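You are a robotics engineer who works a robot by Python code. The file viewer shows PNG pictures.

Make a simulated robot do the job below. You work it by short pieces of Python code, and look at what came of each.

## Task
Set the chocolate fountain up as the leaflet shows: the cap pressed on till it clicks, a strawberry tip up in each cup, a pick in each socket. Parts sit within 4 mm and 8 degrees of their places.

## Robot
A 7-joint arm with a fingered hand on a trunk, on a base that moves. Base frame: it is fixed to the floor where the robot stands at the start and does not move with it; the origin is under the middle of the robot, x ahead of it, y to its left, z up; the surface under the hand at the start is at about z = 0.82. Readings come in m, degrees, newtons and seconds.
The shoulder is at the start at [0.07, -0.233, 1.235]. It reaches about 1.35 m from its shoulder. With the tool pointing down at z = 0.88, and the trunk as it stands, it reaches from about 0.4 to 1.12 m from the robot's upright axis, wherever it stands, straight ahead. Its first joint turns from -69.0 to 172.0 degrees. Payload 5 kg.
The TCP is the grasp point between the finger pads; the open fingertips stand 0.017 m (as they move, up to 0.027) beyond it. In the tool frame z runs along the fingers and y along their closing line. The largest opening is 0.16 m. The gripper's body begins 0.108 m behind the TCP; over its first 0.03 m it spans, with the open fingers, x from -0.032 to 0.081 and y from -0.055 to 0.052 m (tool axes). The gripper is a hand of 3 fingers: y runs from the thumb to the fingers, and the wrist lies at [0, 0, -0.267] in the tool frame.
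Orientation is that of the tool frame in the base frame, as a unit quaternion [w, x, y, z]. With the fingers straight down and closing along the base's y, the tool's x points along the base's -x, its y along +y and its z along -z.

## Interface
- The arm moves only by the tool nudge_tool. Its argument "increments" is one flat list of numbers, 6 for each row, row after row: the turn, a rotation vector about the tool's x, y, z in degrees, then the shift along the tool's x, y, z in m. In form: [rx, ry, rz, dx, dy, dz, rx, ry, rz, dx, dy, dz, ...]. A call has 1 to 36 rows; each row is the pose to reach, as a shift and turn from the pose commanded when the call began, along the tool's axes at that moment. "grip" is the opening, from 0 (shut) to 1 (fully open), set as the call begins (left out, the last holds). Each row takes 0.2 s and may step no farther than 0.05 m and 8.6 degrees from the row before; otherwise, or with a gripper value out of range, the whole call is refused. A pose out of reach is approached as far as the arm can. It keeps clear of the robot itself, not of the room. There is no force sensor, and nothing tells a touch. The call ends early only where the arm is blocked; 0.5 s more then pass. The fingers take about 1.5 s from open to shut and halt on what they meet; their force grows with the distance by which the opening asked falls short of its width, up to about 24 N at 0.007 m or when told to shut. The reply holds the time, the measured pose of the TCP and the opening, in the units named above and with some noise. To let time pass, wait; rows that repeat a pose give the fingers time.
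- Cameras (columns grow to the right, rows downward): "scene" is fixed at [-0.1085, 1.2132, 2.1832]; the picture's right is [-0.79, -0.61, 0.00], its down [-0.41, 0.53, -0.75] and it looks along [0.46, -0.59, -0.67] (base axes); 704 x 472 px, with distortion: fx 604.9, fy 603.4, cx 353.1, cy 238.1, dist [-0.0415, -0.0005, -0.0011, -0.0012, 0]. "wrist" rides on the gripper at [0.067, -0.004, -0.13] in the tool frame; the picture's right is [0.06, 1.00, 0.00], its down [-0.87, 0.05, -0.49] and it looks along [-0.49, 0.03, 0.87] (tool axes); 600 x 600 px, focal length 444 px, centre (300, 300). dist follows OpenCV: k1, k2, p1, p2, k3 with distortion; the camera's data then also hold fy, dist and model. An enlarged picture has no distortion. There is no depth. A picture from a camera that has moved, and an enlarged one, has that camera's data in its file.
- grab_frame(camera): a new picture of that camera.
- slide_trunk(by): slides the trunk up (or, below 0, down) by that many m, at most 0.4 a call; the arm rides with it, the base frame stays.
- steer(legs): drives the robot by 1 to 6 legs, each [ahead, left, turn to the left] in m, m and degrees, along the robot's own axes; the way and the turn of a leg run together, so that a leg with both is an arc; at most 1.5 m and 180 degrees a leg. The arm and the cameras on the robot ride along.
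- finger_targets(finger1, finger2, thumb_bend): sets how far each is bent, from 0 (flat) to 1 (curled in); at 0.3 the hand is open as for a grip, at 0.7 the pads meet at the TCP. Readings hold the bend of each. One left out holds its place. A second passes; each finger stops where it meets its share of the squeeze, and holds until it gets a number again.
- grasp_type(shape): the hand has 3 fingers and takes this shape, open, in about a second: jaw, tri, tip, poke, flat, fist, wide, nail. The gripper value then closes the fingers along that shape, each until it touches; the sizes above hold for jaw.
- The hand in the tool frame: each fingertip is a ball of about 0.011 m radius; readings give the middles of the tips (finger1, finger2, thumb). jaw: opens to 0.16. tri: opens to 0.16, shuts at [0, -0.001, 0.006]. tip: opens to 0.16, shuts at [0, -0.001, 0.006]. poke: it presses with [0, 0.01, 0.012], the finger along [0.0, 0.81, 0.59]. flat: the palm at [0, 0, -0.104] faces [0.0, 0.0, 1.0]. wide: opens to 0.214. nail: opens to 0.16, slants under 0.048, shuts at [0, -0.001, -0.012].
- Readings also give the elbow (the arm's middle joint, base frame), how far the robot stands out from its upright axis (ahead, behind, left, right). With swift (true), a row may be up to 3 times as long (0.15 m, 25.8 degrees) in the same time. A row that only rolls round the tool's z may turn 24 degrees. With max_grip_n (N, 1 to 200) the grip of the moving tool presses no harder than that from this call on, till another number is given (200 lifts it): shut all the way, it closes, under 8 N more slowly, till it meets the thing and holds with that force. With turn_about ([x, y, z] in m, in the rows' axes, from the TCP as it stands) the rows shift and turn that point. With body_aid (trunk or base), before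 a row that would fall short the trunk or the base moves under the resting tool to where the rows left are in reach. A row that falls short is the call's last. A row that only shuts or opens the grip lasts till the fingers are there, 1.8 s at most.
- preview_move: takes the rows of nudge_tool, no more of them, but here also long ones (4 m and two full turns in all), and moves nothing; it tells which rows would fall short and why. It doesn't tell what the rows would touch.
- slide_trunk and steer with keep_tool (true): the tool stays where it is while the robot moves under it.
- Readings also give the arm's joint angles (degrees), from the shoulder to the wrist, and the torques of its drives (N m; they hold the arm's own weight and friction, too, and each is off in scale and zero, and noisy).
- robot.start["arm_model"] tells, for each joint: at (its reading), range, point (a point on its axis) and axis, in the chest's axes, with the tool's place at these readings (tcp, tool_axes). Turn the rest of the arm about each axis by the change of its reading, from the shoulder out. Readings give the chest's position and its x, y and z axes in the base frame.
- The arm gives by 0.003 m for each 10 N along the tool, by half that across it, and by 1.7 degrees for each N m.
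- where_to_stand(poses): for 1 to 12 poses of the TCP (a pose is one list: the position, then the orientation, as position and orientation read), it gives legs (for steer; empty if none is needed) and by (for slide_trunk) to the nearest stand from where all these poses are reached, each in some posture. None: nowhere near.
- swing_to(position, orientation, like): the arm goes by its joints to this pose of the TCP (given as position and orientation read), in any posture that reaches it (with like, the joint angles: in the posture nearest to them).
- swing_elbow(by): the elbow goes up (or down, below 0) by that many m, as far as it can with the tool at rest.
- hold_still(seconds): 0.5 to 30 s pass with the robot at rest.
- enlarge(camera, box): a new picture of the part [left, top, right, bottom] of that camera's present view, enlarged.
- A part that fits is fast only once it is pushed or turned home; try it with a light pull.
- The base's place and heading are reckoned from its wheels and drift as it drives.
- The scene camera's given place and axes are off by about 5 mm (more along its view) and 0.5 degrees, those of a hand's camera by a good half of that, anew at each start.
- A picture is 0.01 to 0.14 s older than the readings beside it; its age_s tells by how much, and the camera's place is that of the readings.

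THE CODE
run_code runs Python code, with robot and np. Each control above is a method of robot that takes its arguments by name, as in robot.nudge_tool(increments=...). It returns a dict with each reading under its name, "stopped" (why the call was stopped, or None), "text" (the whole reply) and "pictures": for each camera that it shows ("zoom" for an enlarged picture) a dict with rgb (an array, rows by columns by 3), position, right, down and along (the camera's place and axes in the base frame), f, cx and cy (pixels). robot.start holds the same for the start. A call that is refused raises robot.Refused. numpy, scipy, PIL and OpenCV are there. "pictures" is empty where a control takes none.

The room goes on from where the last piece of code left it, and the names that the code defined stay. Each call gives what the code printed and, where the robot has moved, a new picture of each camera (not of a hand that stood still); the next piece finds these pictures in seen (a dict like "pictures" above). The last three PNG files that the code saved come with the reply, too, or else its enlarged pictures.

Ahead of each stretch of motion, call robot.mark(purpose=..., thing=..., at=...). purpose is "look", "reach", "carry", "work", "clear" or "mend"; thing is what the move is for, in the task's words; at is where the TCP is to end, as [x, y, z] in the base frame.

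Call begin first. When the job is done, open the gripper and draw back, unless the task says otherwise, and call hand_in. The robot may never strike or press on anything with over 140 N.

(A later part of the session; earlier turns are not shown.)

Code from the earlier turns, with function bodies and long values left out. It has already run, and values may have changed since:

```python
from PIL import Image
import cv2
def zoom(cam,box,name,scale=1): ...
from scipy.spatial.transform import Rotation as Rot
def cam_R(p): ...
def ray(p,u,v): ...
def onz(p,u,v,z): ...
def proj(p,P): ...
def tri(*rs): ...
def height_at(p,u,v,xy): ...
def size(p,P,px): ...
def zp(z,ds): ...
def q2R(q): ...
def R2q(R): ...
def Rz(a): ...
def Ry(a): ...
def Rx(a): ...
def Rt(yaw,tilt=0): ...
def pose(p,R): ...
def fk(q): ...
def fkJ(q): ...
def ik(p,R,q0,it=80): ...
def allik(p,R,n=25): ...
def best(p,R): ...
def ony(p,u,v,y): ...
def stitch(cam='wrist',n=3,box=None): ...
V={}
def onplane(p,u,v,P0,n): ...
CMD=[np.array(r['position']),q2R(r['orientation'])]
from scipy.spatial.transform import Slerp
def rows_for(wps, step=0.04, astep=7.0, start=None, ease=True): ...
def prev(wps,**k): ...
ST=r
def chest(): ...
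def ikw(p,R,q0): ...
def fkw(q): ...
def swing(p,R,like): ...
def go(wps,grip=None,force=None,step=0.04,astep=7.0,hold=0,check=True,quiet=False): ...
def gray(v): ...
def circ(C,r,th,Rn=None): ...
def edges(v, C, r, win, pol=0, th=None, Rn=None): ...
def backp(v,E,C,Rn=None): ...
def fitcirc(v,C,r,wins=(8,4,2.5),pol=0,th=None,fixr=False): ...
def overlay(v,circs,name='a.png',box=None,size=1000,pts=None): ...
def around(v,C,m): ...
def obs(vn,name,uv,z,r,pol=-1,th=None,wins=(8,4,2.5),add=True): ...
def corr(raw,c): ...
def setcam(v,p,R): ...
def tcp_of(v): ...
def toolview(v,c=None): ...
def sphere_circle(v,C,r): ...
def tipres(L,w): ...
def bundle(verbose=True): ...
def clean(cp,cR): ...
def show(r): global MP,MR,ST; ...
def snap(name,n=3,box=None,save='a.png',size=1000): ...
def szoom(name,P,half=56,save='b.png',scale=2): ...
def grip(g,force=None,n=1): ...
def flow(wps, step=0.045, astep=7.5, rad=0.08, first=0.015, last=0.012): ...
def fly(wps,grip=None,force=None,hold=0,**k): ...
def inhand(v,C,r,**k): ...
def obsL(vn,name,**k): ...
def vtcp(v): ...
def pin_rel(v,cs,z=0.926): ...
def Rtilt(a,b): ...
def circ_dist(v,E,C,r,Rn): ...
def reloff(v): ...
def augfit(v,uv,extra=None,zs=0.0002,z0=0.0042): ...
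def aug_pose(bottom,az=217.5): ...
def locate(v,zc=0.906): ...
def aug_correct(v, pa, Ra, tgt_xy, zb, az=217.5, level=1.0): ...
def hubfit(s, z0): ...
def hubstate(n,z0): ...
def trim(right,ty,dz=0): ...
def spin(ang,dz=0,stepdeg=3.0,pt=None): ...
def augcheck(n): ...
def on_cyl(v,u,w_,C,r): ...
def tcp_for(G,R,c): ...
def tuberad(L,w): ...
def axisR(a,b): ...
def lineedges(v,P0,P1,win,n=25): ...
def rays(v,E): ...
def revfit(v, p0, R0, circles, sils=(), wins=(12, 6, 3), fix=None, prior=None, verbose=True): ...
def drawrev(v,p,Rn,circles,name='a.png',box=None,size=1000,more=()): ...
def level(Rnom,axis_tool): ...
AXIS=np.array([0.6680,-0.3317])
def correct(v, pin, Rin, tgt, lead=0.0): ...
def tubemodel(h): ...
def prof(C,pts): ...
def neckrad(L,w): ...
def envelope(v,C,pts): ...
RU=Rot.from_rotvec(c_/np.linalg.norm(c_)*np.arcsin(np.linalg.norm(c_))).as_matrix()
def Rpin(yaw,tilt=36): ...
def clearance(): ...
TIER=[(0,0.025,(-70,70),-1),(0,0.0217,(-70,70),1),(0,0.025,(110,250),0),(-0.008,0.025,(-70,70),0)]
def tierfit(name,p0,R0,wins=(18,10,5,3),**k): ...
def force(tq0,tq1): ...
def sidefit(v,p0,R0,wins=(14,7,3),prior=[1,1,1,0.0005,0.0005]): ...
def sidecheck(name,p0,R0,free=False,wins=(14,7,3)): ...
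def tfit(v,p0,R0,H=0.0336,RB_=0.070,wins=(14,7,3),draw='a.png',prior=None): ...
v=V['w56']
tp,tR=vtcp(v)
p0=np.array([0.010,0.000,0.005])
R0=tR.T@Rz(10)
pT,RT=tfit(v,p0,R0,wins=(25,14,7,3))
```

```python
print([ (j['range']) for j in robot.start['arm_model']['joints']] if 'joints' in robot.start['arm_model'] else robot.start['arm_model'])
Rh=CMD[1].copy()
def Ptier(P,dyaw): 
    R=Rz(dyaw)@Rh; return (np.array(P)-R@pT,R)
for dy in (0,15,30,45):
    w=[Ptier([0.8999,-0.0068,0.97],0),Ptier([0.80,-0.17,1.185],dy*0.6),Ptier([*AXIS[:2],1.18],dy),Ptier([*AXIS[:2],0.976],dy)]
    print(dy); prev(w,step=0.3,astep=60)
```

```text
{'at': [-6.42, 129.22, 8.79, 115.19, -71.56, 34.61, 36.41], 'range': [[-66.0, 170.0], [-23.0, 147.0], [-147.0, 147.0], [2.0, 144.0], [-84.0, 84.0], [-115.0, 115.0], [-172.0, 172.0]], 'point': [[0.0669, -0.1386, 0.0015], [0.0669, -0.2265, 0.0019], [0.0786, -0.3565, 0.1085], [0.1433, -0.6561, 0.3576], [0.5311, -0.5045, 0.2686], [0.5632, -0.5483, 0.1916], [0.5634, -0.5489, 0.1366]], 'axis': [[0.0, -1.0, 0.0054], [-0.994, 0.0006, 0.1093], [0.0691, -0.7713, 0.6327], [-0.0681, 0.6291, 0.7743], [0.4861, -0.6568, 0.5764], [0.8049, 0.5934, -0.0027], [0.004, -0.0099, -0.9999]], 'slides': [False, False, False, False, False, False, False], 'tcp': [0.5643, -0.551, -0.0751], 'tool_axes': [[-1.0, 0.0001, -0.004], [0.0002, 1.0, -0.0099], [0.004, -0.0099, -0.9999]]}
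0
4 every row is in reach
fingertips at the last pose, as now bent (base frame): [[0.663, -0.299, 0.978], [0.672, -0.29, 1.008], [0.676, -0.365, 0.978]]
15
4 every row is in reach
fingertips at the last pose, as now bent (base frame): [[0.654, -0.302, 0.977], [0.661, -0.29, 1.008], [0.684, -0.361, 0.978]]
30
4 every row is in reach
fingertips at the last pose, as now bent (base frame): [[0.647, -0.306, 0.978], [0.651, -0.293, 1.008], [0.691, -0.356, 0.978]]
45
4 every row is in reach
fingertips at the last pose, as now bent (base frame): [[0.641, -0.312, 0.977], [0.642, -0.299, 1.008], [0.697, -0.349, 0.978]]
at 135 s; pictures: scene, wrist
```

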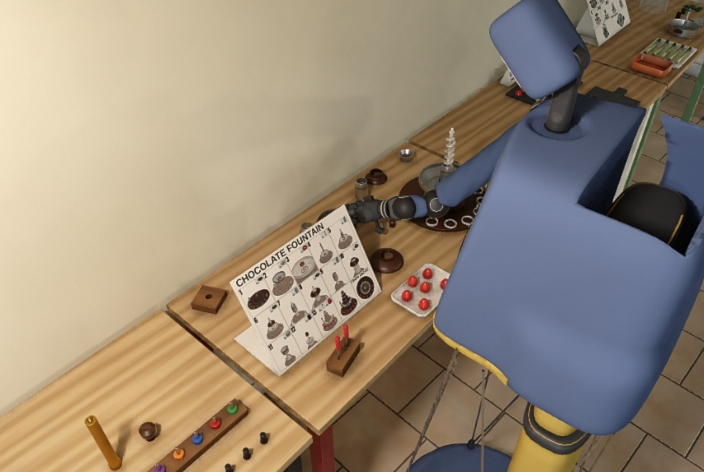

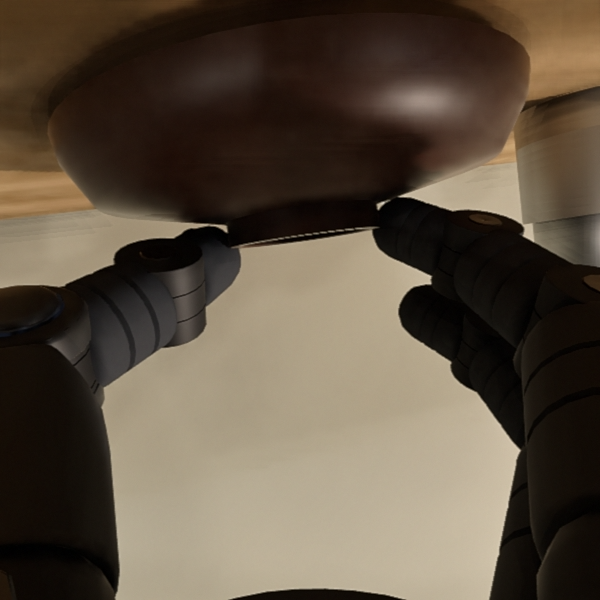

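```python
def qpath(w,n=6,q0=None,start=None):
    q=np.array(ST['joint angles']) if q0 is None else np.array(q0); pp,Rp=start or CMD
    for p,R in [x[:2] for x in w]:
        sl=Slerp([0,1],Rot.from_matrix([Rp,R]))
        for k in range(1,n+1):
            q,e,pts=ikw(pp+(np.array(p)-pp)*k/n,sl([k/n])[0].as_matrix(),q)
        print('   ',np.round(p,3),'q',np.round(q,0),'e',np.round(e,4),'elbow',pts[3].round(2)); pp,Rp=np.array(p),R
    return q
for dy in (0,15,30):
    w=[Ptier([0.8999,-0.0068,0.97],0),Ptier([0.80,-0.17,1.185],dy*0.6),Ptier([*AXIS[:2],1.18],dy),Ptier([*AXIS[:2],0.976],dy)]
    print(dy); qpath(w)
```

```text
0
    [ 0.897 -0.009  0.982] q [ 12.  56. -43. 115.   8. -35. -23.] e 0.0 elbow [ 0.27 -0.39  1.17]
    [ 0.797 -0.172  1.197] q [ 17.  96. -47. 131.   7. -27.   7.] e 0.0 elbow [ 0.18 -0.5   1.53]
    [ 0.665 -0.334  1.192] q [ 21. 115. -74. 127.  32.  -4.   7.] e 0.0 elbow [ 0.11 -0.46  1.69]
    [ 0.665 -0.334  0.988] q [  2.  96. -69. 113.  42.  -4.  -3.] e 0.0 elbow [ 0.18 -0.5   1.51]
15
    [ 0.897 -0.009  0.982] q [ 12.  56. -43. 115.   8. -35. -23.] e 0.0 elbow [ 0.27 -0.39  1.17]
    [ 0.798 -0.173  1.197] q [ 18.  98. -48. 128.   7. -14.   6.] e 0.0 elbow [ 0.18 -0.5   1.55]
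    [ 0.666 -0.335  1.192] q [ 21. 114. -73. 120.  28.  15.   4.] e 0.0 elbow [ 0.11 -0.47  1.68]
    [ 0.666 -0.335  0.988] q [  4.  96. -68. 107.  37.  14.  -4.] e 0.0 elbow [ 0.18 -0.5   1.52]
30
    [ 0.897 -0.009  0.982] q [ 12.  56. -43. 115.   8. -35. -23.] e 0.0 elbow [ 0.27 -0.39  1.17]
    [ 0.798 -0.173  1.197] q [ 19.  98. -48. 124.   5.  -1.   3.] e 0.0 elbow [ 0.18 -0.5   1.55]
    [ 0.667 -0.335  1.192] q [ 21. 112. -69. 112.  24.  33.   1.] e 0.0 elbow [ 0.12 -0.47  1.66]
    [ 0.667 -0.335  0.988] q [  5.  95. -64.  99.  29.  32.  -8.] e 0.0 elbow [ 0.18 -0.5   1.51]
at 135 s; pictures: none, as the robot has not moved
```

```python
fly([Ptier([0.897,-0.009,0.915],0)],step=0.02,first=0.006,last=0.012)
v=snap('w57',save=None); pT2,RT2=tfit(v,pT,RT)
print([Rz(-10)@vtcp(v)[1]@(np.array(t)-pT2) for t in ST['fingertips']])
```

```text
t 136.3 stopped None tcp [ 0.8943 -0.0111  0.9272] err mm [0.  0.3 0.2] (read [ 0.3 -0.6 -0.1] ) rot [-0.04  0.32 -0.14] w 0.0521 bend [0.58, 0.52, 0.62] 
   q [43.1, 61.3, -90.1, 110.7, 27.5, -35.1, -13.3] tq [23.11, 25.27, 20.09, 9.77, 3.37, 0.47, 0.23] tips [[0.015, 0.033, 0.0084], [-0.0148, 0.0463, 0.0057], [0.0003, -0.033, 0.0085]]
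fit [ 0.0098 -0.0001  0.0078] axis [-0.89    0.1917 -0.4137] inl 77 / 78 med 0.35
 neck [ 0.897  -0.0085  0.9152] axis [-0.0034 -0.0061  1.    ] tilt 0.4 in tool [ 0.0098 -0.0001  0.0078]
[array([0.0008, 0.0335, 0.0017]), array([0.0113, 0.0402, 0.0319]), array([ 0.0022, -0.0341,  0.0017])]
at 136 s; pictures: scene, wrist, a.png
```

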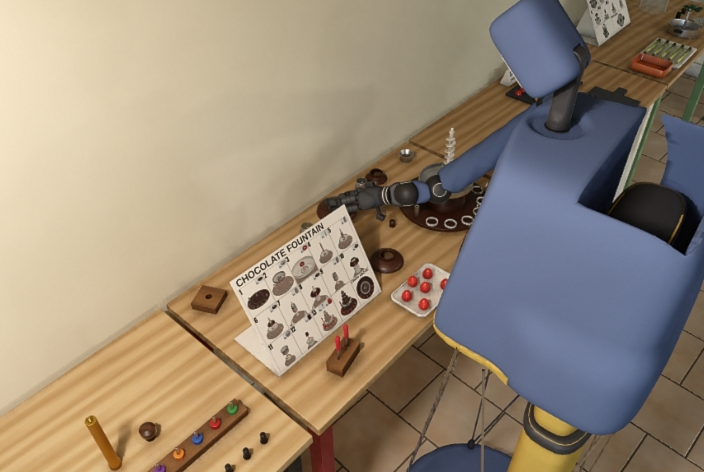

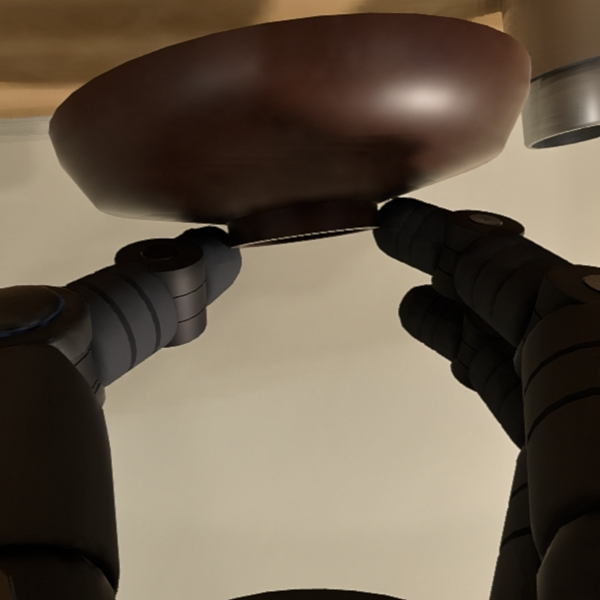

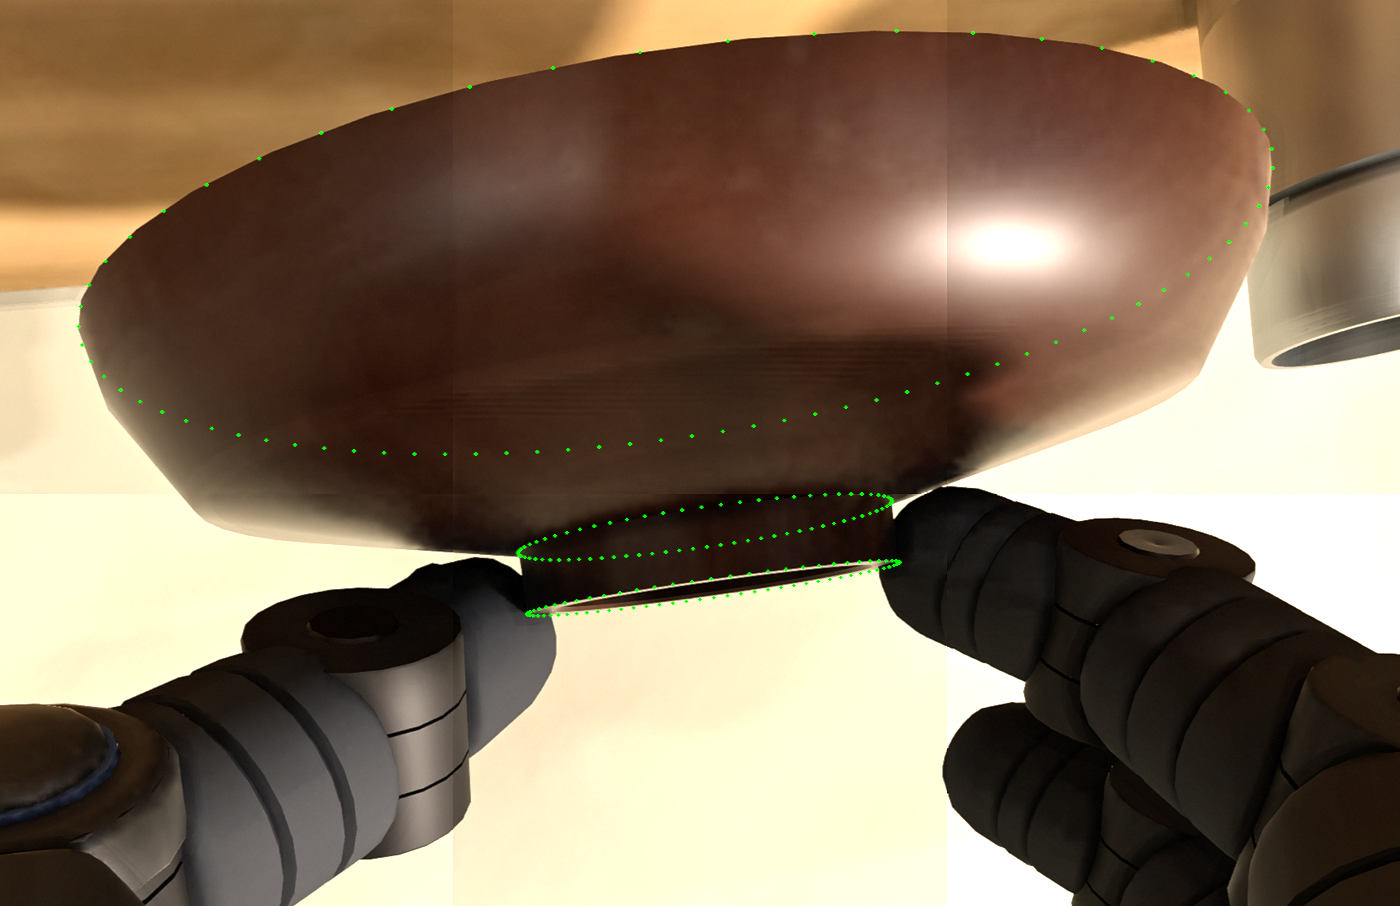

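```python
pT,RT=pT2,RT2
Rh=level(CMD[1],RT[:,2]); print(np.degrees(Rot.from_matrix(Rh@CMD[1].T).as_rotvec()))
Rh=CMD[1].copy()
ax,ay=AXIS[:2]
w=[Ptier([0.885,-0.03,1.04],2),Ptier([0.80,-0.17,1.19],9),Ptier([ax,ay,1.19],15),Ptier([ax,ay,1.114],15)]
fly(w,step=0.032,first=0.012,last=0.008,rad=0.045)
v=snap('w58',save=None); pT2,RT2=tfit(v,pT,RT)
```

```text
[-0.3926  0.5178  0.    ]
t 140.8 stopped None tcp [ 0.6662 -0.3358  1.1258] err mm [ 0.2 -0.8 -0.2] (read [ 1.3  0.3 -1.3] ) rot [ 0.22 -0.03  0.13] w 0.0521 bend [0.58, 0.52, 0.62] 
   q [52.5, 107.9, -96.6, 117.5, 15.6, 15.3, -4.1] tq [-2.66, 32.74, 20.33, 3.05, 3.7, 0.14, 0.28] tips [[0.015, 0.033, 0.0084], [-0.0148, 0.0463, 0.0057], [0.0003, -0.033, 0.0085]]
fit [ 0.0101 -0.0002  0.008 ] axis [-0.8893  0.1924 -0.4149] inl 104 / 108 med 0.38
 neck [ 0.6683 -0.3324  1.1135] axis [-0.0091 -0.0126  0.9999] tilt 0.89 in tool [ 0.0101 -0.0002  0.008 ]
at 141 s; pictures: scene, wrist, a.png
```

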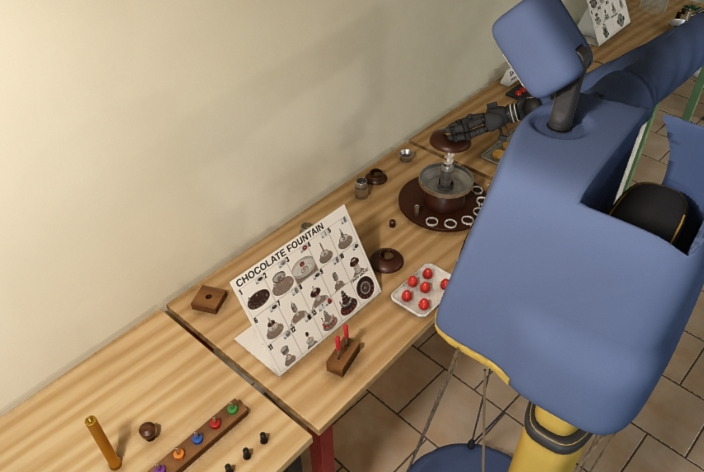

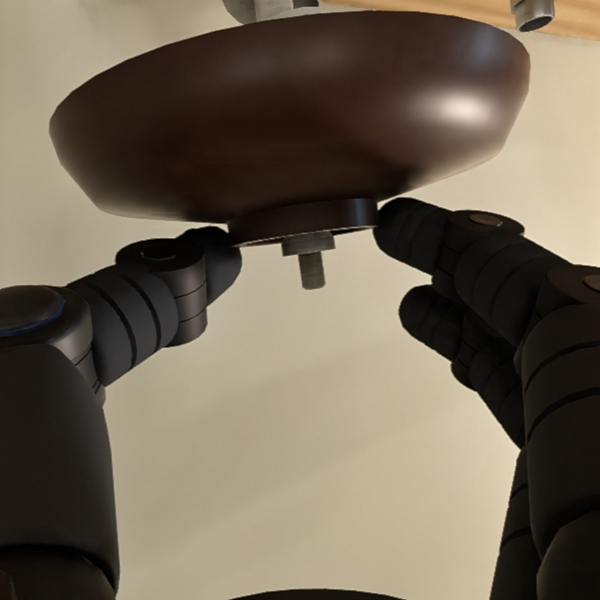

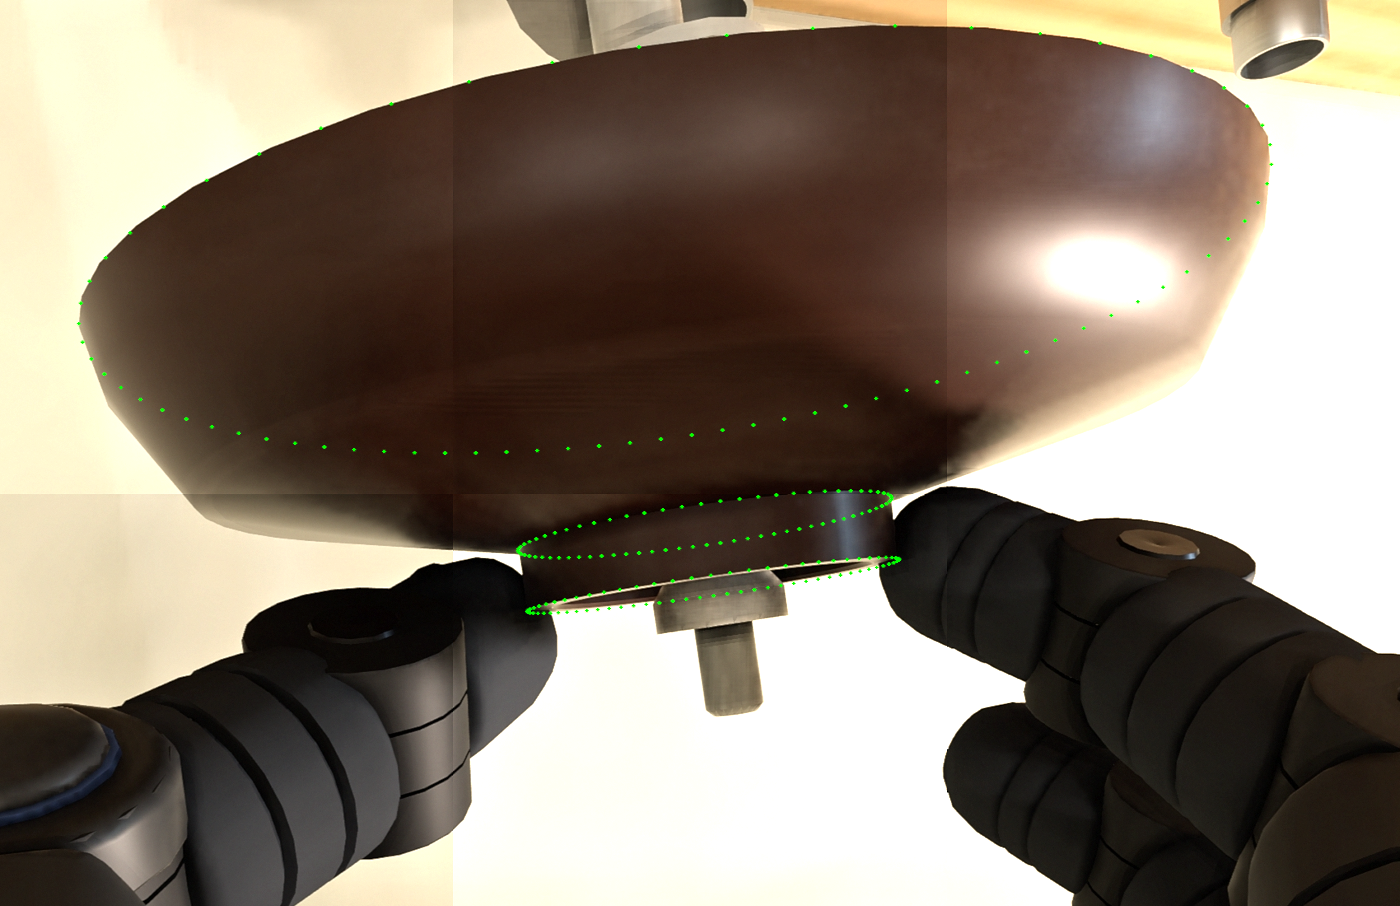

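```python
v=V['w58']
def sideimg(v,C,half=0.03,res=0.00005,name='a.png',gain=1.0,grid=0.005,hz=None):
    # orthographic resample on the vertical plane through C facing the camera
    C=np.array(C,float); d=C-v['position']; d[2]=0; d/=np.linalg.norm(d); e=np.array([d[1],-d[0],0]); hz=hz or half
    us=np.arange(-half,half,res); zs=np.arange(hz,-hz,-res); U,Z=np.meshgrid(us,zs)
    P=C+U.reshape(-1,1)*e+Z.reshape(-1,1)*np.array([0,0,1.]); px=proj(v,P)-0.5
    im=cv2.remap(v['rgb'],px[:,0].reshape(U.shape).astype(np.float32),px[:,1].reshape(U.shape).astype(np.float32),cv2.INTER_CUBIC)
    im=np.clip(im*gain,0,255).astype(np.uint8).copy()
    if grid:
        for g in np.arange(-np.floor(half/grid),np.floor(half/grid)+1)*grid:
            x=int(round((g+half)/res)); 
            im[::6,min(x,im.shape[1]-1)]=(0,255,0) if abs(g)>1e-9 else (255,0,0)
            cv2.putText(im,'%d'%round(g*1000),(x+2,12),0,0.4,(0,160,0),1)
        for z in np.arange(np.ceil((C[2]-hz)/grid),np.floor((C[2]+hz)/grid)+1)*grid:
            y=int(round((C[2]+hz-z)/res)); im[min(y,im.shape[0]-1),::6]=(0,255,0); cv2.putText(im,'%.3f'%z,(2,y-2),0,0.4,(0,160,0),1)
    if name: Image.fromarray(im).save(name)
    print('right',e,'towards',d); return im
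sideimg(v,[ax,ay,1.115],0.03,hz=0.022);
```

```text
right [ 0.4079 -0.913   0.    ] towards [0.913  0.4079 0.    ]
at 141 s; pictures: a.png
```

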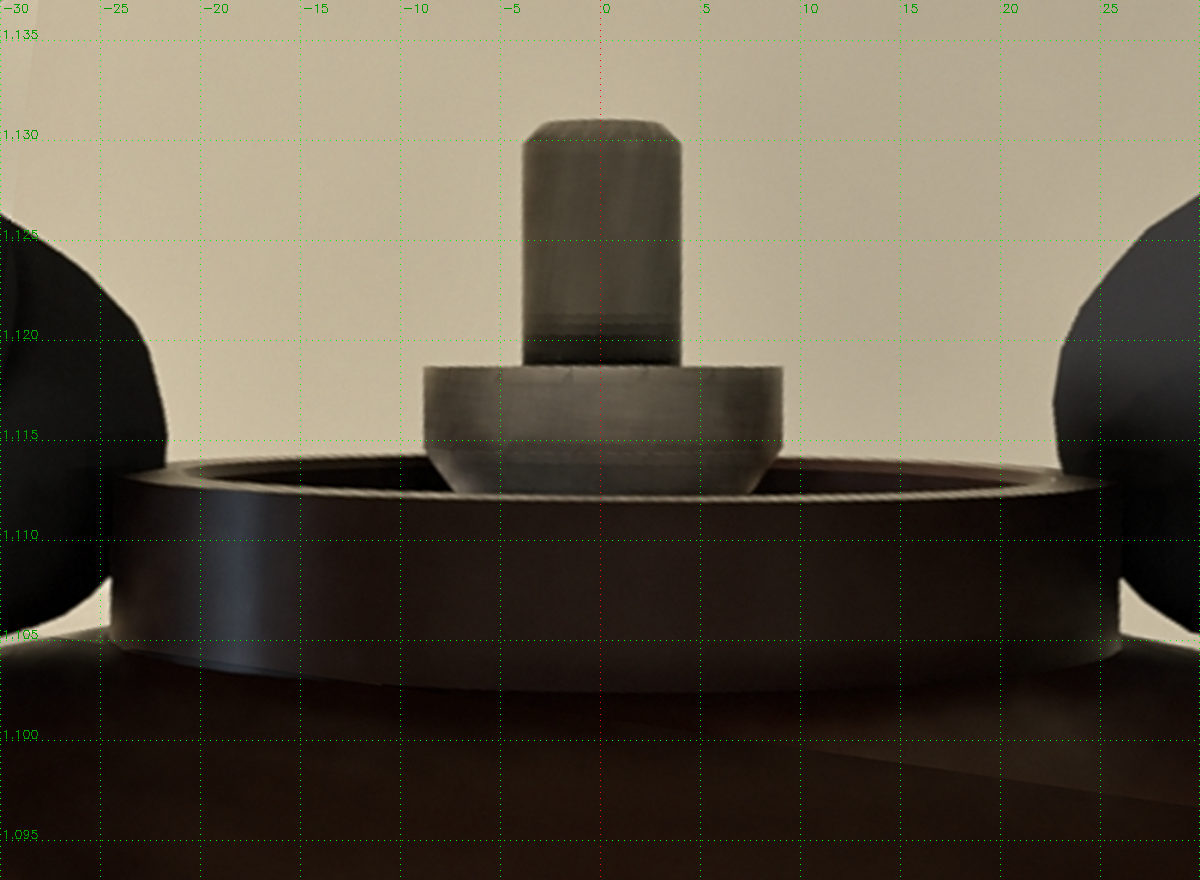

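```python
pT,RT=pT2,RT2
pc,Rc_=correct(V['w58'],pT,RT,[ax,ay,1.003])
print(pc,np.degrees(Rot.from_matrix(Rc_@CMD[1].T).as_rotvec()))
fly([(pc,Rc_)],step=0.025,first=0.01,last=0.006)
v=snap('w59',save=None); pT2,RT2=tfit(v,pT,RT,draw=None)
sideimg(v,[ax,ay,1.02],0.04,hz=0.04,res=0.00007); tq0=ST['joint torques']
```

```text
[ 0.6658 -0.334   1.0155] [-0.7231  0.5212  0.    ]
t 142.3 stopped None tcp [ 0.6643 -0.3344  1.0145] err mm [-1.5 -0.4 -1. ] (read [-0.9  0.5  0.8] ) rot [ 0.16  0.1  -0.24] w 0.0519 bend [0.58, 0.52, 0.62] 
   q [48.4, 99.2, -103.8, 110.8, 25.4, 13.8, -7.5] tq [1.4, 35.48, 17.8, 3.66, 3.61, 0.21, 0.21] tips [[0.015, 0.033, 0.0084], [-0.0148, 0.0463, 0.0057], [0.0003, -0.033, 0.0085]]
fit [ 0.0102 -0.0002  0.008 ] axis [-0.8895  0.1929 -0.4142] inl 92 / 96 med 0.42
 neck [ 0.6663 -0.3313  1.0021] axis [0.0028 0.0018 1.    ] tilt 0.19 in tool [ 0.0102 -0.0002  0.008 ]
right [ 0.3904 -0.9206  0.    ] towards [0.9206 0.3904 0.    ]
at 142 s; pictures: scene, wrist, a.png
```

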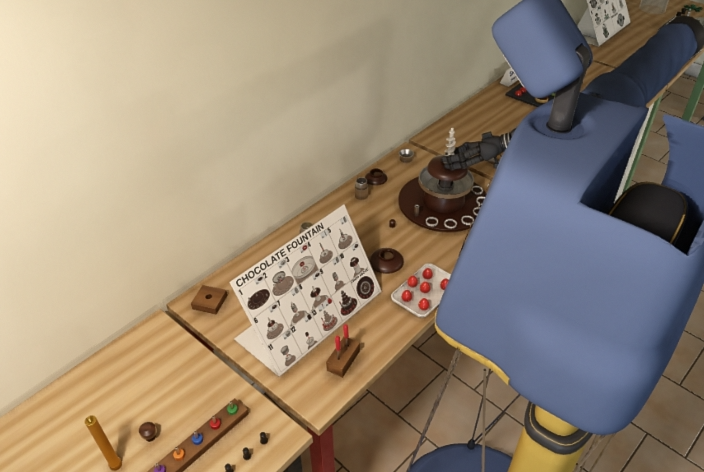

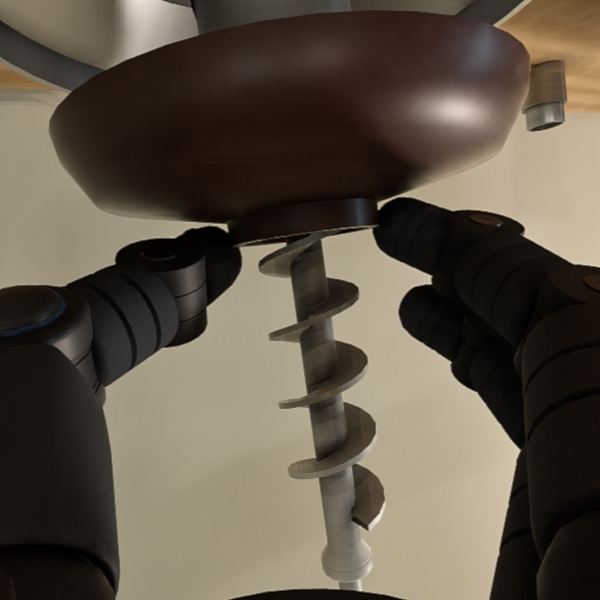

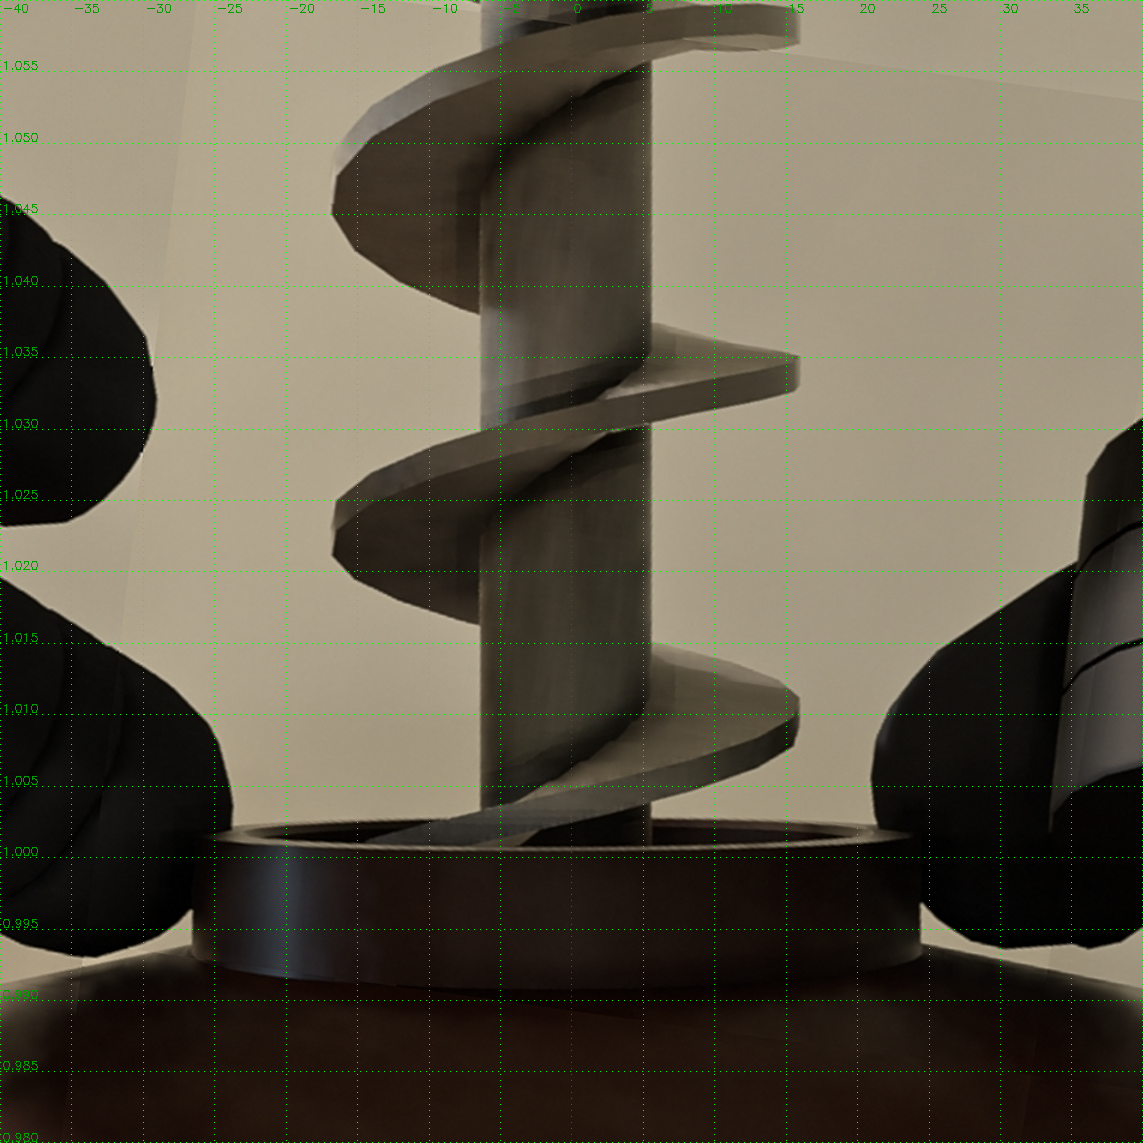

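```python
pT,RT=pT2,RT2
tw=np.array([0.9206,0.3904,0]); rt=np.array([0.3904,-0.9206,0])
p=CMD[0]+tw*0.0011+rt*0.0006; R=CMD[1]
go([(p+[0,0,-0.001],R),(p+[0,0,-0.009],R,0.002),(p+[0,0,-0.018],R,0.003)])
v=snap('w60',save=None); pT2,RT2=tfit(v,pT,RT,draw=None)
sideimg(v,[ax,ay,0.99],0.04,hz=0.03,res=0.00007); print(force(tq0,ST['joint torques']))
```

```text
t 144.2 stopped None tcp [ 0.6668 -0.334   0.9978] err mm [-0.2  0.2  0.3] (read [ 0.8 -0.1  1.4] ) rot [ 0.16  0.1  -0.16] w 0.0519 bend [0.58, 0.52, 0.62] 
   q [47.6, 97.5, -104.6, 109.2, 27.1, 13.8, -7.5] tq [1.89, 36.89, 16.86, 3.6, 3.8, 0.17, 0.25] tips [[0.015, 0.033, 0.0084], [-0.0148, 0.0463, 0.0057], [0.0003, -0.033, 0.0085]]
fit [ 0.0102 -0.0001  0.0078] axis [-0.9039  0.196  -0.3802] inl 92 / 101 med 0.64
 neck [ 0.6686 -0.3309  0.9855] axis [0.0361 0.0179 0.9992] tilt 2.31 in tool [ 0.0102 -0.0001  0.0078]
right [ 0.395  -0.9187  0.    ] towards [0.9187 0.395  0.    ]
[ 1.9157  0.6819 -1.4296]
at 144 s; pictures: scene, wrist, a.png
```

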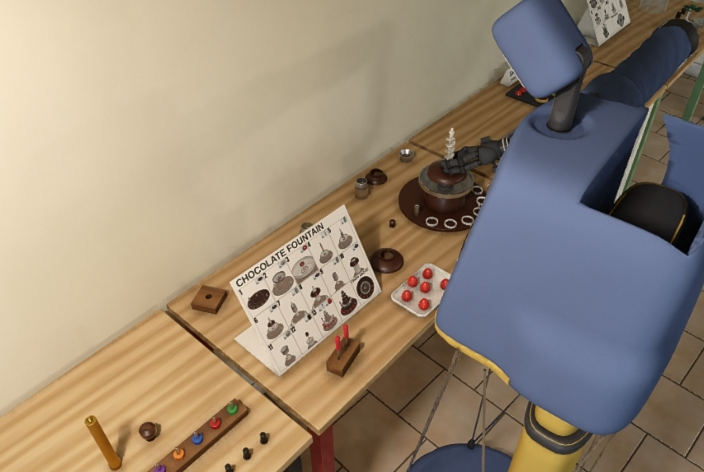

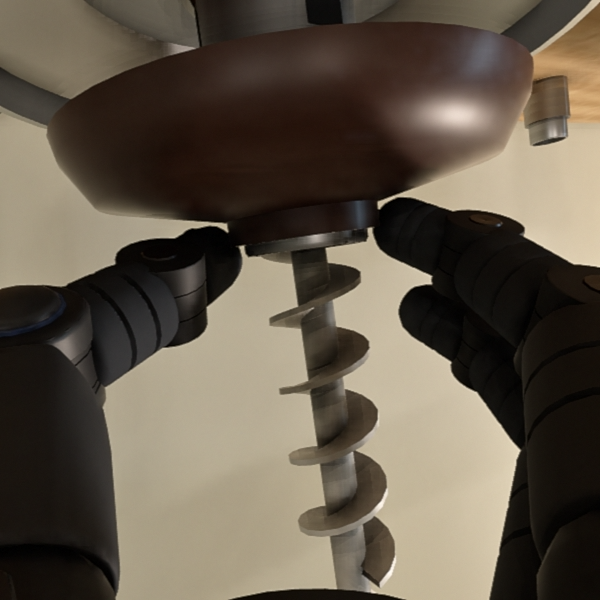

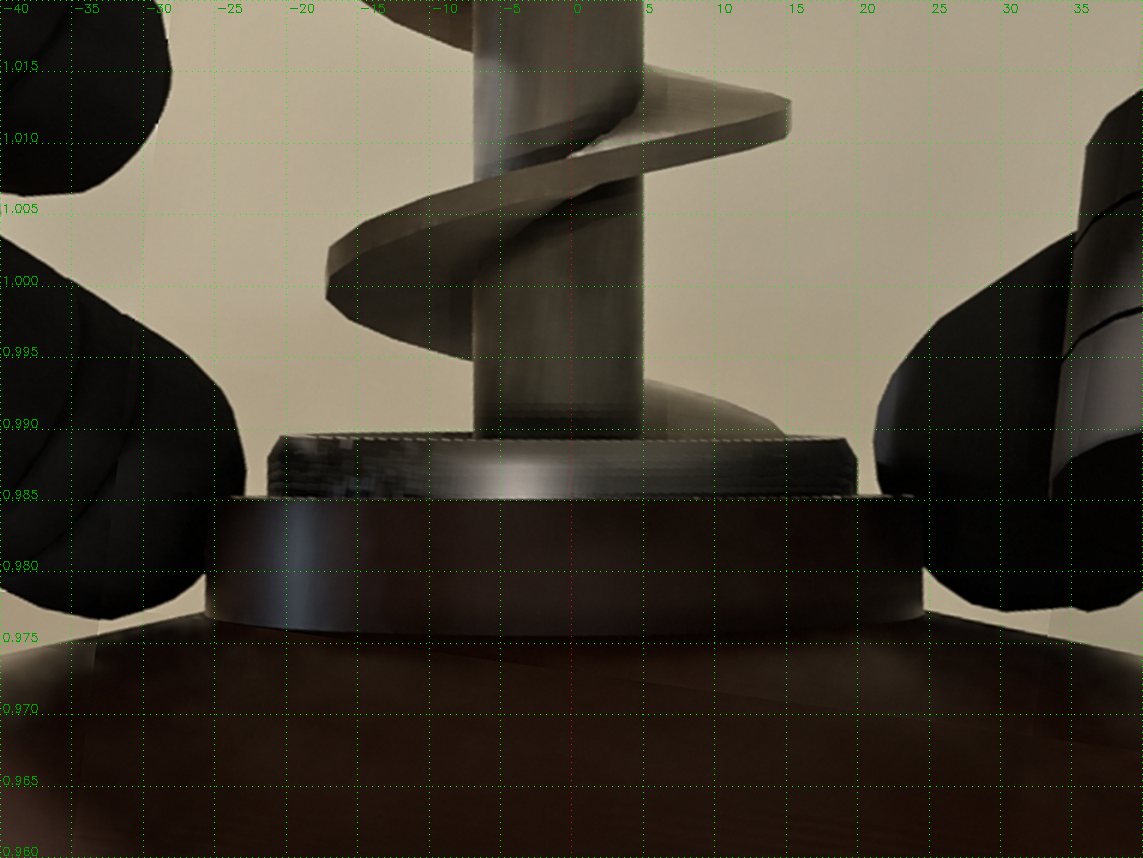

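```python
p=CMD[0]-tw*0.0003; R=CMD[1]
go([(p+[0,0,-0.0075],R,0.003),(p+[0,0,-0.0095],R,0.001)])
v=snap('w61',save=None); pT2,RT2=tfit(v,pT2,RT2,draw=None)
sideimg(v,[ax,ay,0.98],0.04,hz=0.03,res=0.00007); print(force(tq0,ST['joint torques']))
```

```text
t 145.6 stopped None tcp [ 0.667 -0.334  0.988] err mm [0.2 0.3 0. ] (read [ 0.9 -0.9  0.4] ) rot [ 0.14  0.09 -0.28] w 0.0519 bend [0.58, 0.52, 0.63] 
   q [47.1, 96.6, -105.1, 108.5, 28.1, 13.8, -7.6] tq [1.3, 37.26, 15.99, 3.24, 3.33, 0.13, 0.24] tips [[0.015, 0.033, 0.0084], [-0.0148, 0.0463, 0.0057], [0.0, -0.0328, 0.0083]]
fit [ 0.0104 -0.0002  0.0086] axis [-0.9049  0.1712 -0.3897] inl 48 / 58 med 0.48
 neck [ 0.6693 -0.3306  0.9751] axis [ 0.0373 -0.0083  0.9993] tilt 2.19 in tool [ 0.0104 -0.0002  0.0086]
right [ 0.3933 -0.9194  0.    ] towards [0.9194 0.3933 0.    ]
[ 2.6989  1.1097 -0.7559]
at 146 s; pictures: scene, wrist, a.png
```

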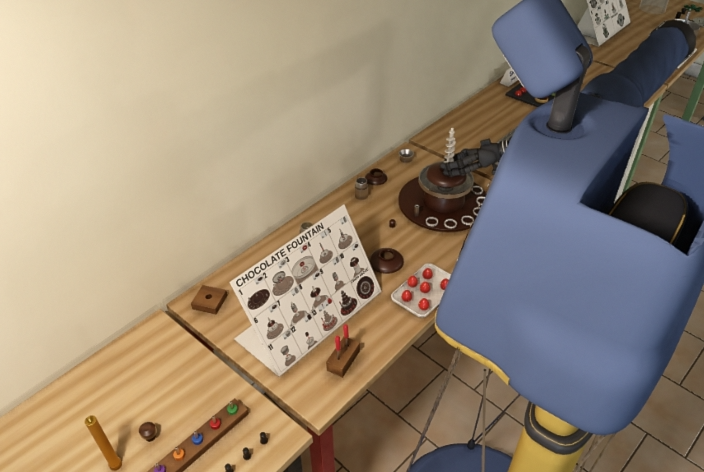

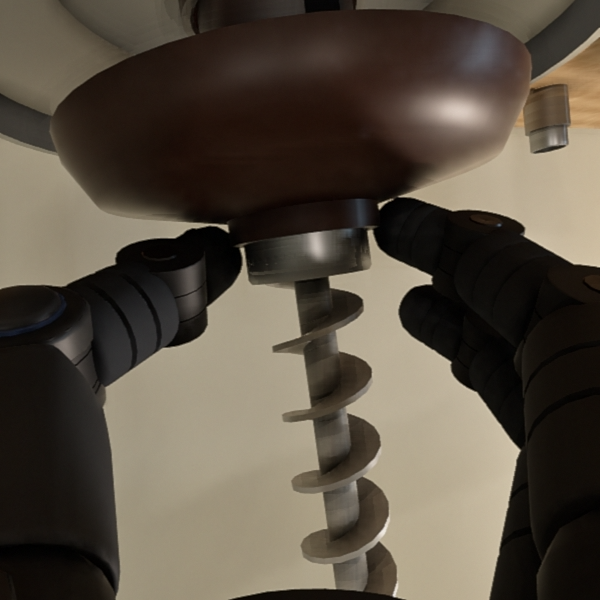

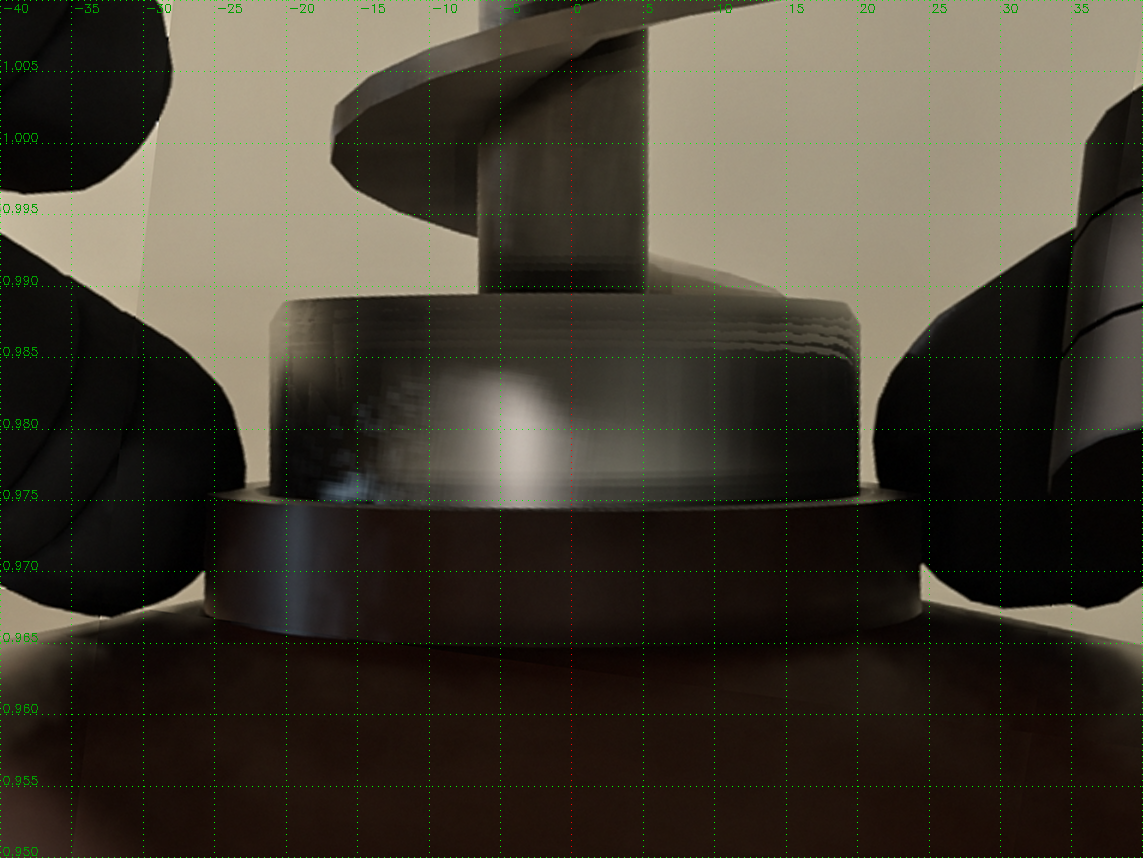

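```python
A=np.array([0.9285,-0.1878]); 
def short(t): 
    t=t.split('fingertips at')[0]; return t[:330].replace('\n',' | ')
def pv(w,step=0.5,astep=90):
    rows=rows_for(w,step=step,astep=astep); r=robot.preview_move(increments=[float(x) for x in rows.ravel()]); return short(r['text'])
back=CMD[0]-np.array([0.906,0.423,0])*0.055+[0,0,0.03]
for yaw in (-20,0,20,45,70):
    Rv=Rt(yaw,0)
    w=[(back,CMD[1]),(np.array([0.62,-0.26,1.10]),Rt(15,50)),(np.array([0.80,-0.19,1.02]),Rt(yaw,20)),(np.r_[A,0.93],Rv),(np.r_[A,0.886],Rv),(np.r_[A,1.0],Rv),(np.array([0.78,-0.26,1.21]),Rv),(np.array([ax,ay,1.21]),Rv),(np.array([ax,ay,1.04]),Rv)]
    print(yaw,pv(w))
```

```text
-20 would fall short: row 8 (row 8: joint 3, 5 at its end (1 is at the shoulder); short by 0.019 m and 0.0 degrees; another posture of the arm reaches the last pose; with body_aid the robot looks for a place from which the rows are in reach) | 
0 would fall short: row 8 (row 8: joint 3, 5 at its end (1 is at the shoulder); short by 0.019 m and 0.0 degrees; another posture of the arm reaches the last pose; with body_aid the robot looks for a place from which the rows are in reach) | 
20 would fall short: row 8 (row 8: joint 3, 5 at its end (1 is at the shoulder); short by 0.019 m and 0.0 degrees; another posture of the arm reaches the last pose; with body_aid the robot looks for a place from which the rows are in reach) | 
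45 would fall short: row 8 (row 8: joint 3, 5 at its end (1 is at the shoulder); short by 0.019 m and 0.0 degrees; another posture of the arm reaches the last pose; with body_aid the robot looks for a place from which the rows are in reach) | 
70 would fall short: row 8 (row 8: joint 3, 5 at its end (1 is at the shoulder); short by 0.019 m and 0.0 degrees; another posture of the arm reaches the last pose; with body_aid the robot looks for a place from which the rows are in reach) |
at 146 s; pictures: scene, wrist
```

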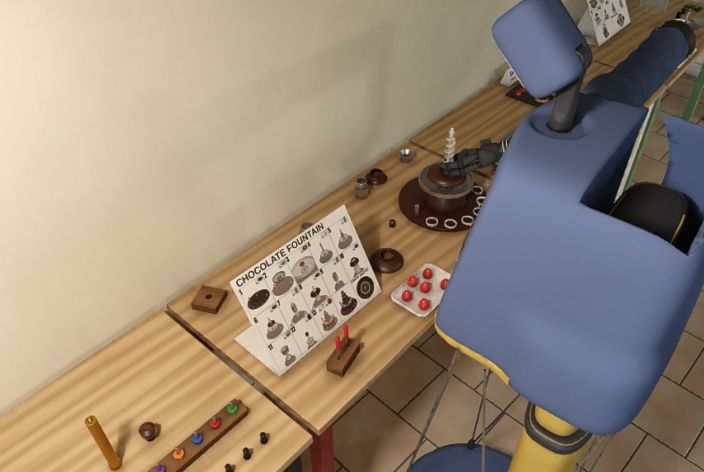

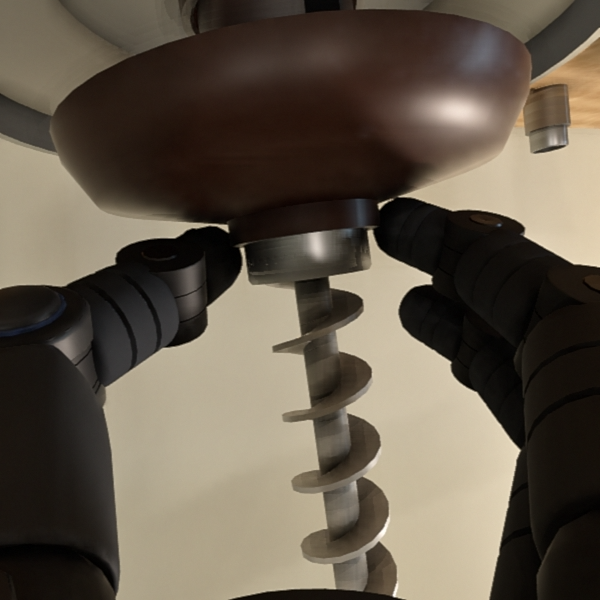

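```python
print(ST['trunk travel left (down, up)'])
def lean(R,h,t): return Rz(h)@Ry(-t)@Rz(-h)@R
yaw=10; Rv=Rt(yaw,0)
for h,t in ((10,3),(10,5),(10,8),(-20,5),(40,5)):
    Rl=lean(Rv,h,t)
    w=[(back,CMD[1]),(np.array([0.62,-0.26,1.10]),Rt(15,50)),(np.array([0.80,-0.19,1.02]),Rt(yaw,20)),(np.r_[A,0.93],Rv),(np.r_[A,0.886],Rv),(np.r_[A,1.0],Rv),(np.array([0.78,-0.26,1.21]),Rl),(np.array([ax,ay,1.21]),Rl),(np.array([ax,ay,1.17]),Rv),(np.array([ax,ay,1.04]),Rv)]
    print(h,t,pv(w))
```

```text
[-0.884, 0.056]
10 3 would fall short: row 8 (row 8: joint 3, 5 at its end (1 is at the shoulder); short by 0.017 m and 0.0 degrees; another posture of the arm reaches the last pose; with body_aid the robot looks for a place from which the rows are in reach) | 
10 5 would fall short: row 8 (row 8: joint 3, 5 at its end (1 is at the shoulder); short by 0.017 m and 0.0 degrees; another posture of the arm reaches the last pose; with body_aid the robot looks for a place from which the rows are in reach) | 
10 8 would fall short: row 8 (row 8: joint 3, 5 at its end (1 is at the shoulder); short by 0.017 m and 0.0 degrees; another posture of the arm reaches the last pose; with body_aid the robot looks for a place from which the rows are in reach) | 
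-20 5 would fall short: row 8 (row 8: joint 3, 5 at its end (1 is at the shoulder); short by 0.018 m and 0.0 degrees; another posture of the arm reaches the last pose; with body_aid the robot looks for a place from which the rows are in reach) | 
40 5 would fall short: row 8 (row 8: joint 3, 5 at its end (1 is at the shoulder); short by 0.016 m and 0.0 degrees; another posture of the arm reaches the last pose; with body_aid the robot looks for a place from which the rows are in reach) |
at 146 s; pictures: scene, wrist
```

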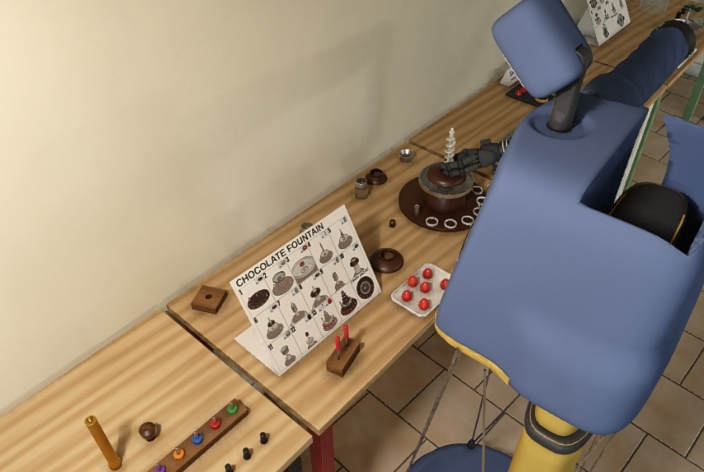

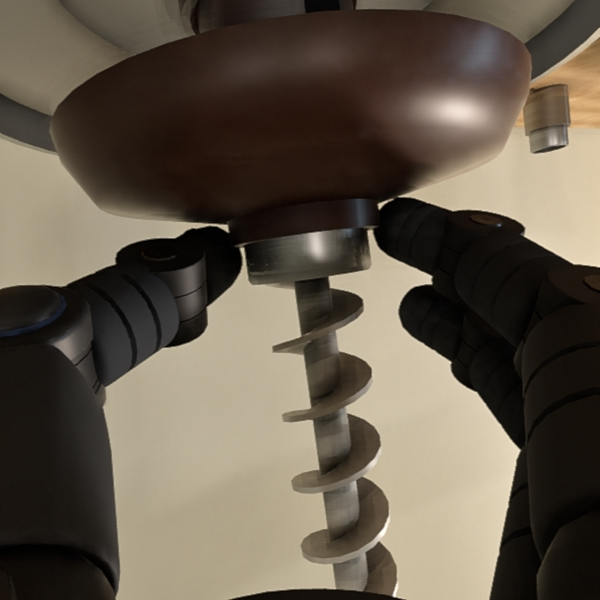

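```python
LIM=np.array(robot.start['arm_model']['range'])
def manifold(p,R,dz=0,n=150,seed=0):
    rng=np.random.default_rng(seed); out=[]
    c,Rc=chest(); c=c+[0,0,dz]
    for i in range(n):
        q0=LIM[:,0]+rng.random(7)*(LIM[:,1]-LIM[:,0])
        q,e,pts=ik(Rc.T@(np.array(p)-c),Rc.T@R,q0)
        if e<1e-3 and np.all(q>=LIM[:,0]-.01) and np.all(q<=LIM[:,1]+.01): out.append(np.r_[q,pts[3]@Rc.T+c,min((q-LIM[:,0]).min(),(LIM[:,1]-q).min())])
    out=np.array(out); return out[np.argsort(out[:,0])] if len(out) else out
np.set_printoptions(linewidth=200,suppress=True)
m=manifold([ax,ay,1.21],Rt(10,0)); print(m.round(2)[::2])
```

```text
[[-20.83 138.99 -15.98 115.81 -32.78  24.37  31.37   0.35  -0.32   1.87   8.01]
 [-17.76 126.71  -6.04 114.86 -51.16  20.79  26.04   0.3   -0.39   1.8   20.29]
 [-17.46 123.65  -3.32 114.58 -55.55  19.68  24.87   0.3   -0.41   1.78  23.35]
 [-17.46 123.62  -3.29 114.57 -55.59  19.67  24.86   0.3   -0.41   1.78  23.38]
 [-17.45 123.6   -3.28 114.57 -55.61  19.67  24.86   0.3   -0.41   1.78  23.4 ]
 [-17.45 123.59  -3.26 114.57 -55.63  19.66  24.85   0.3   -0.41   1.78  23.41]
 [-17.45 123.58  -3.26 114.57 -55.65  19.66  24.85   0.3   -0.41   1.78  23.42]
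 [-17.45 123.57  -3.24 114.57 -55.67  19.65  24.85   0.3   -0.41   1.78  23.43]
 [-17.45 123.55  -3.23 114.57 -55.69  19.65  24.84   0.3   -0.41   1.78  23.45]
 [-17.45 123.55  -3.23 114.57 -55.69  19.65  24.84   0.3   -0.41   1.78  23.45]
 [-17.45 123.55  -3.22 114.57 -55.7   19.65  24.84   0.3   -0.41   1.78  23.45]
 [-17.45 123.54  -3.22 114.57 -55.7   19.64  24.84   0.3   -0.41   1.78  23.46]
 [-17.45 123.53  -3.21 114.56 -55.72  19.64  24.83   0.3   -0.41   1.78  23.47]
 [-17.45 123.49  -3.17 114.56 -55.78  19.62  24.82   0.3   -0.41   1.78  23.51]
 [-17.45 123.48  -3.16 114.56 -55.79  19.62  24.81   0.3   -0.41   1.78  23.52]
 [-17.45 123.46  -3.14 114.56 -55.82  19.61  24.81   0.3   -0.41   1.78  23.54]
 [119.34  -3.52 112.68 114.31  59.31  18.63  59.86   0.67   0.06   1.76  19.48]
 [119.61  -3.41 112.98 114.34  58.9   18.75  59.76   0.67   0.06   1.76  19.59]
 [119.62  -3.41 112.99 114.34  58.89  18.75  59.75   0.67   0.06   1.76  19.59]
 [119.62  -3.41 112.99 114.34  58.89  18.76  59.75   0.67   0.06   1.76  19.59]
 [119.67  -3.39 113.05 114.35  58.81  18.78  59.73   0.67   0.06   1.76  19.61]
 [119.69  -3.38 113.07 114.35  58.79  18.78  59.73   0.67   0.06   1.76  19.62]
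 [119.7   -3.38 113.08 114.35  58.76  18.79  59.72   0.67   0.06   1.76  19.62]
 [119.71  -3.38 113.09 114.35  58.75  18.79  59.72   0.67   0.06   1.76  19.62]
 [119.74  -3.36 113.12 114.35  58.7   18.81  59.71   0.67   0.06   1.76  19.64]
 [119.82  -3.33 113.21 114.36  58.59  18.84  59.68   0.66   0.06   1.76  19.67]
 [120.02  -3.25 113.43 114.38  58.28  18.93  59.6    0.66   0.05   1.76  19.75]
 [120.03  -3.25 113.44 114.38  58.27  18.93  59.6    0.66   0.05   1.76  19.75]
 [120.1   -3.22 113.52 114.39  58.16  18.96  59.57   0.66   0.05   1.77  19.78]
 [120.31  -3.13 113.75 114.41  57.85  19.05  59.49   0.66   0.05   1.77  19.87]
 [120.97  -2.86 114.48 114.48  56.83  19.32  59.24   0.66   0.05   1.77  20.14]
 [122.06  -2.38 115.68 114.6   55.15  19.77  58.8    0.65   0.05   1.78  20.62]]
at 146 s; pictures: none, as the robot has not moved
```

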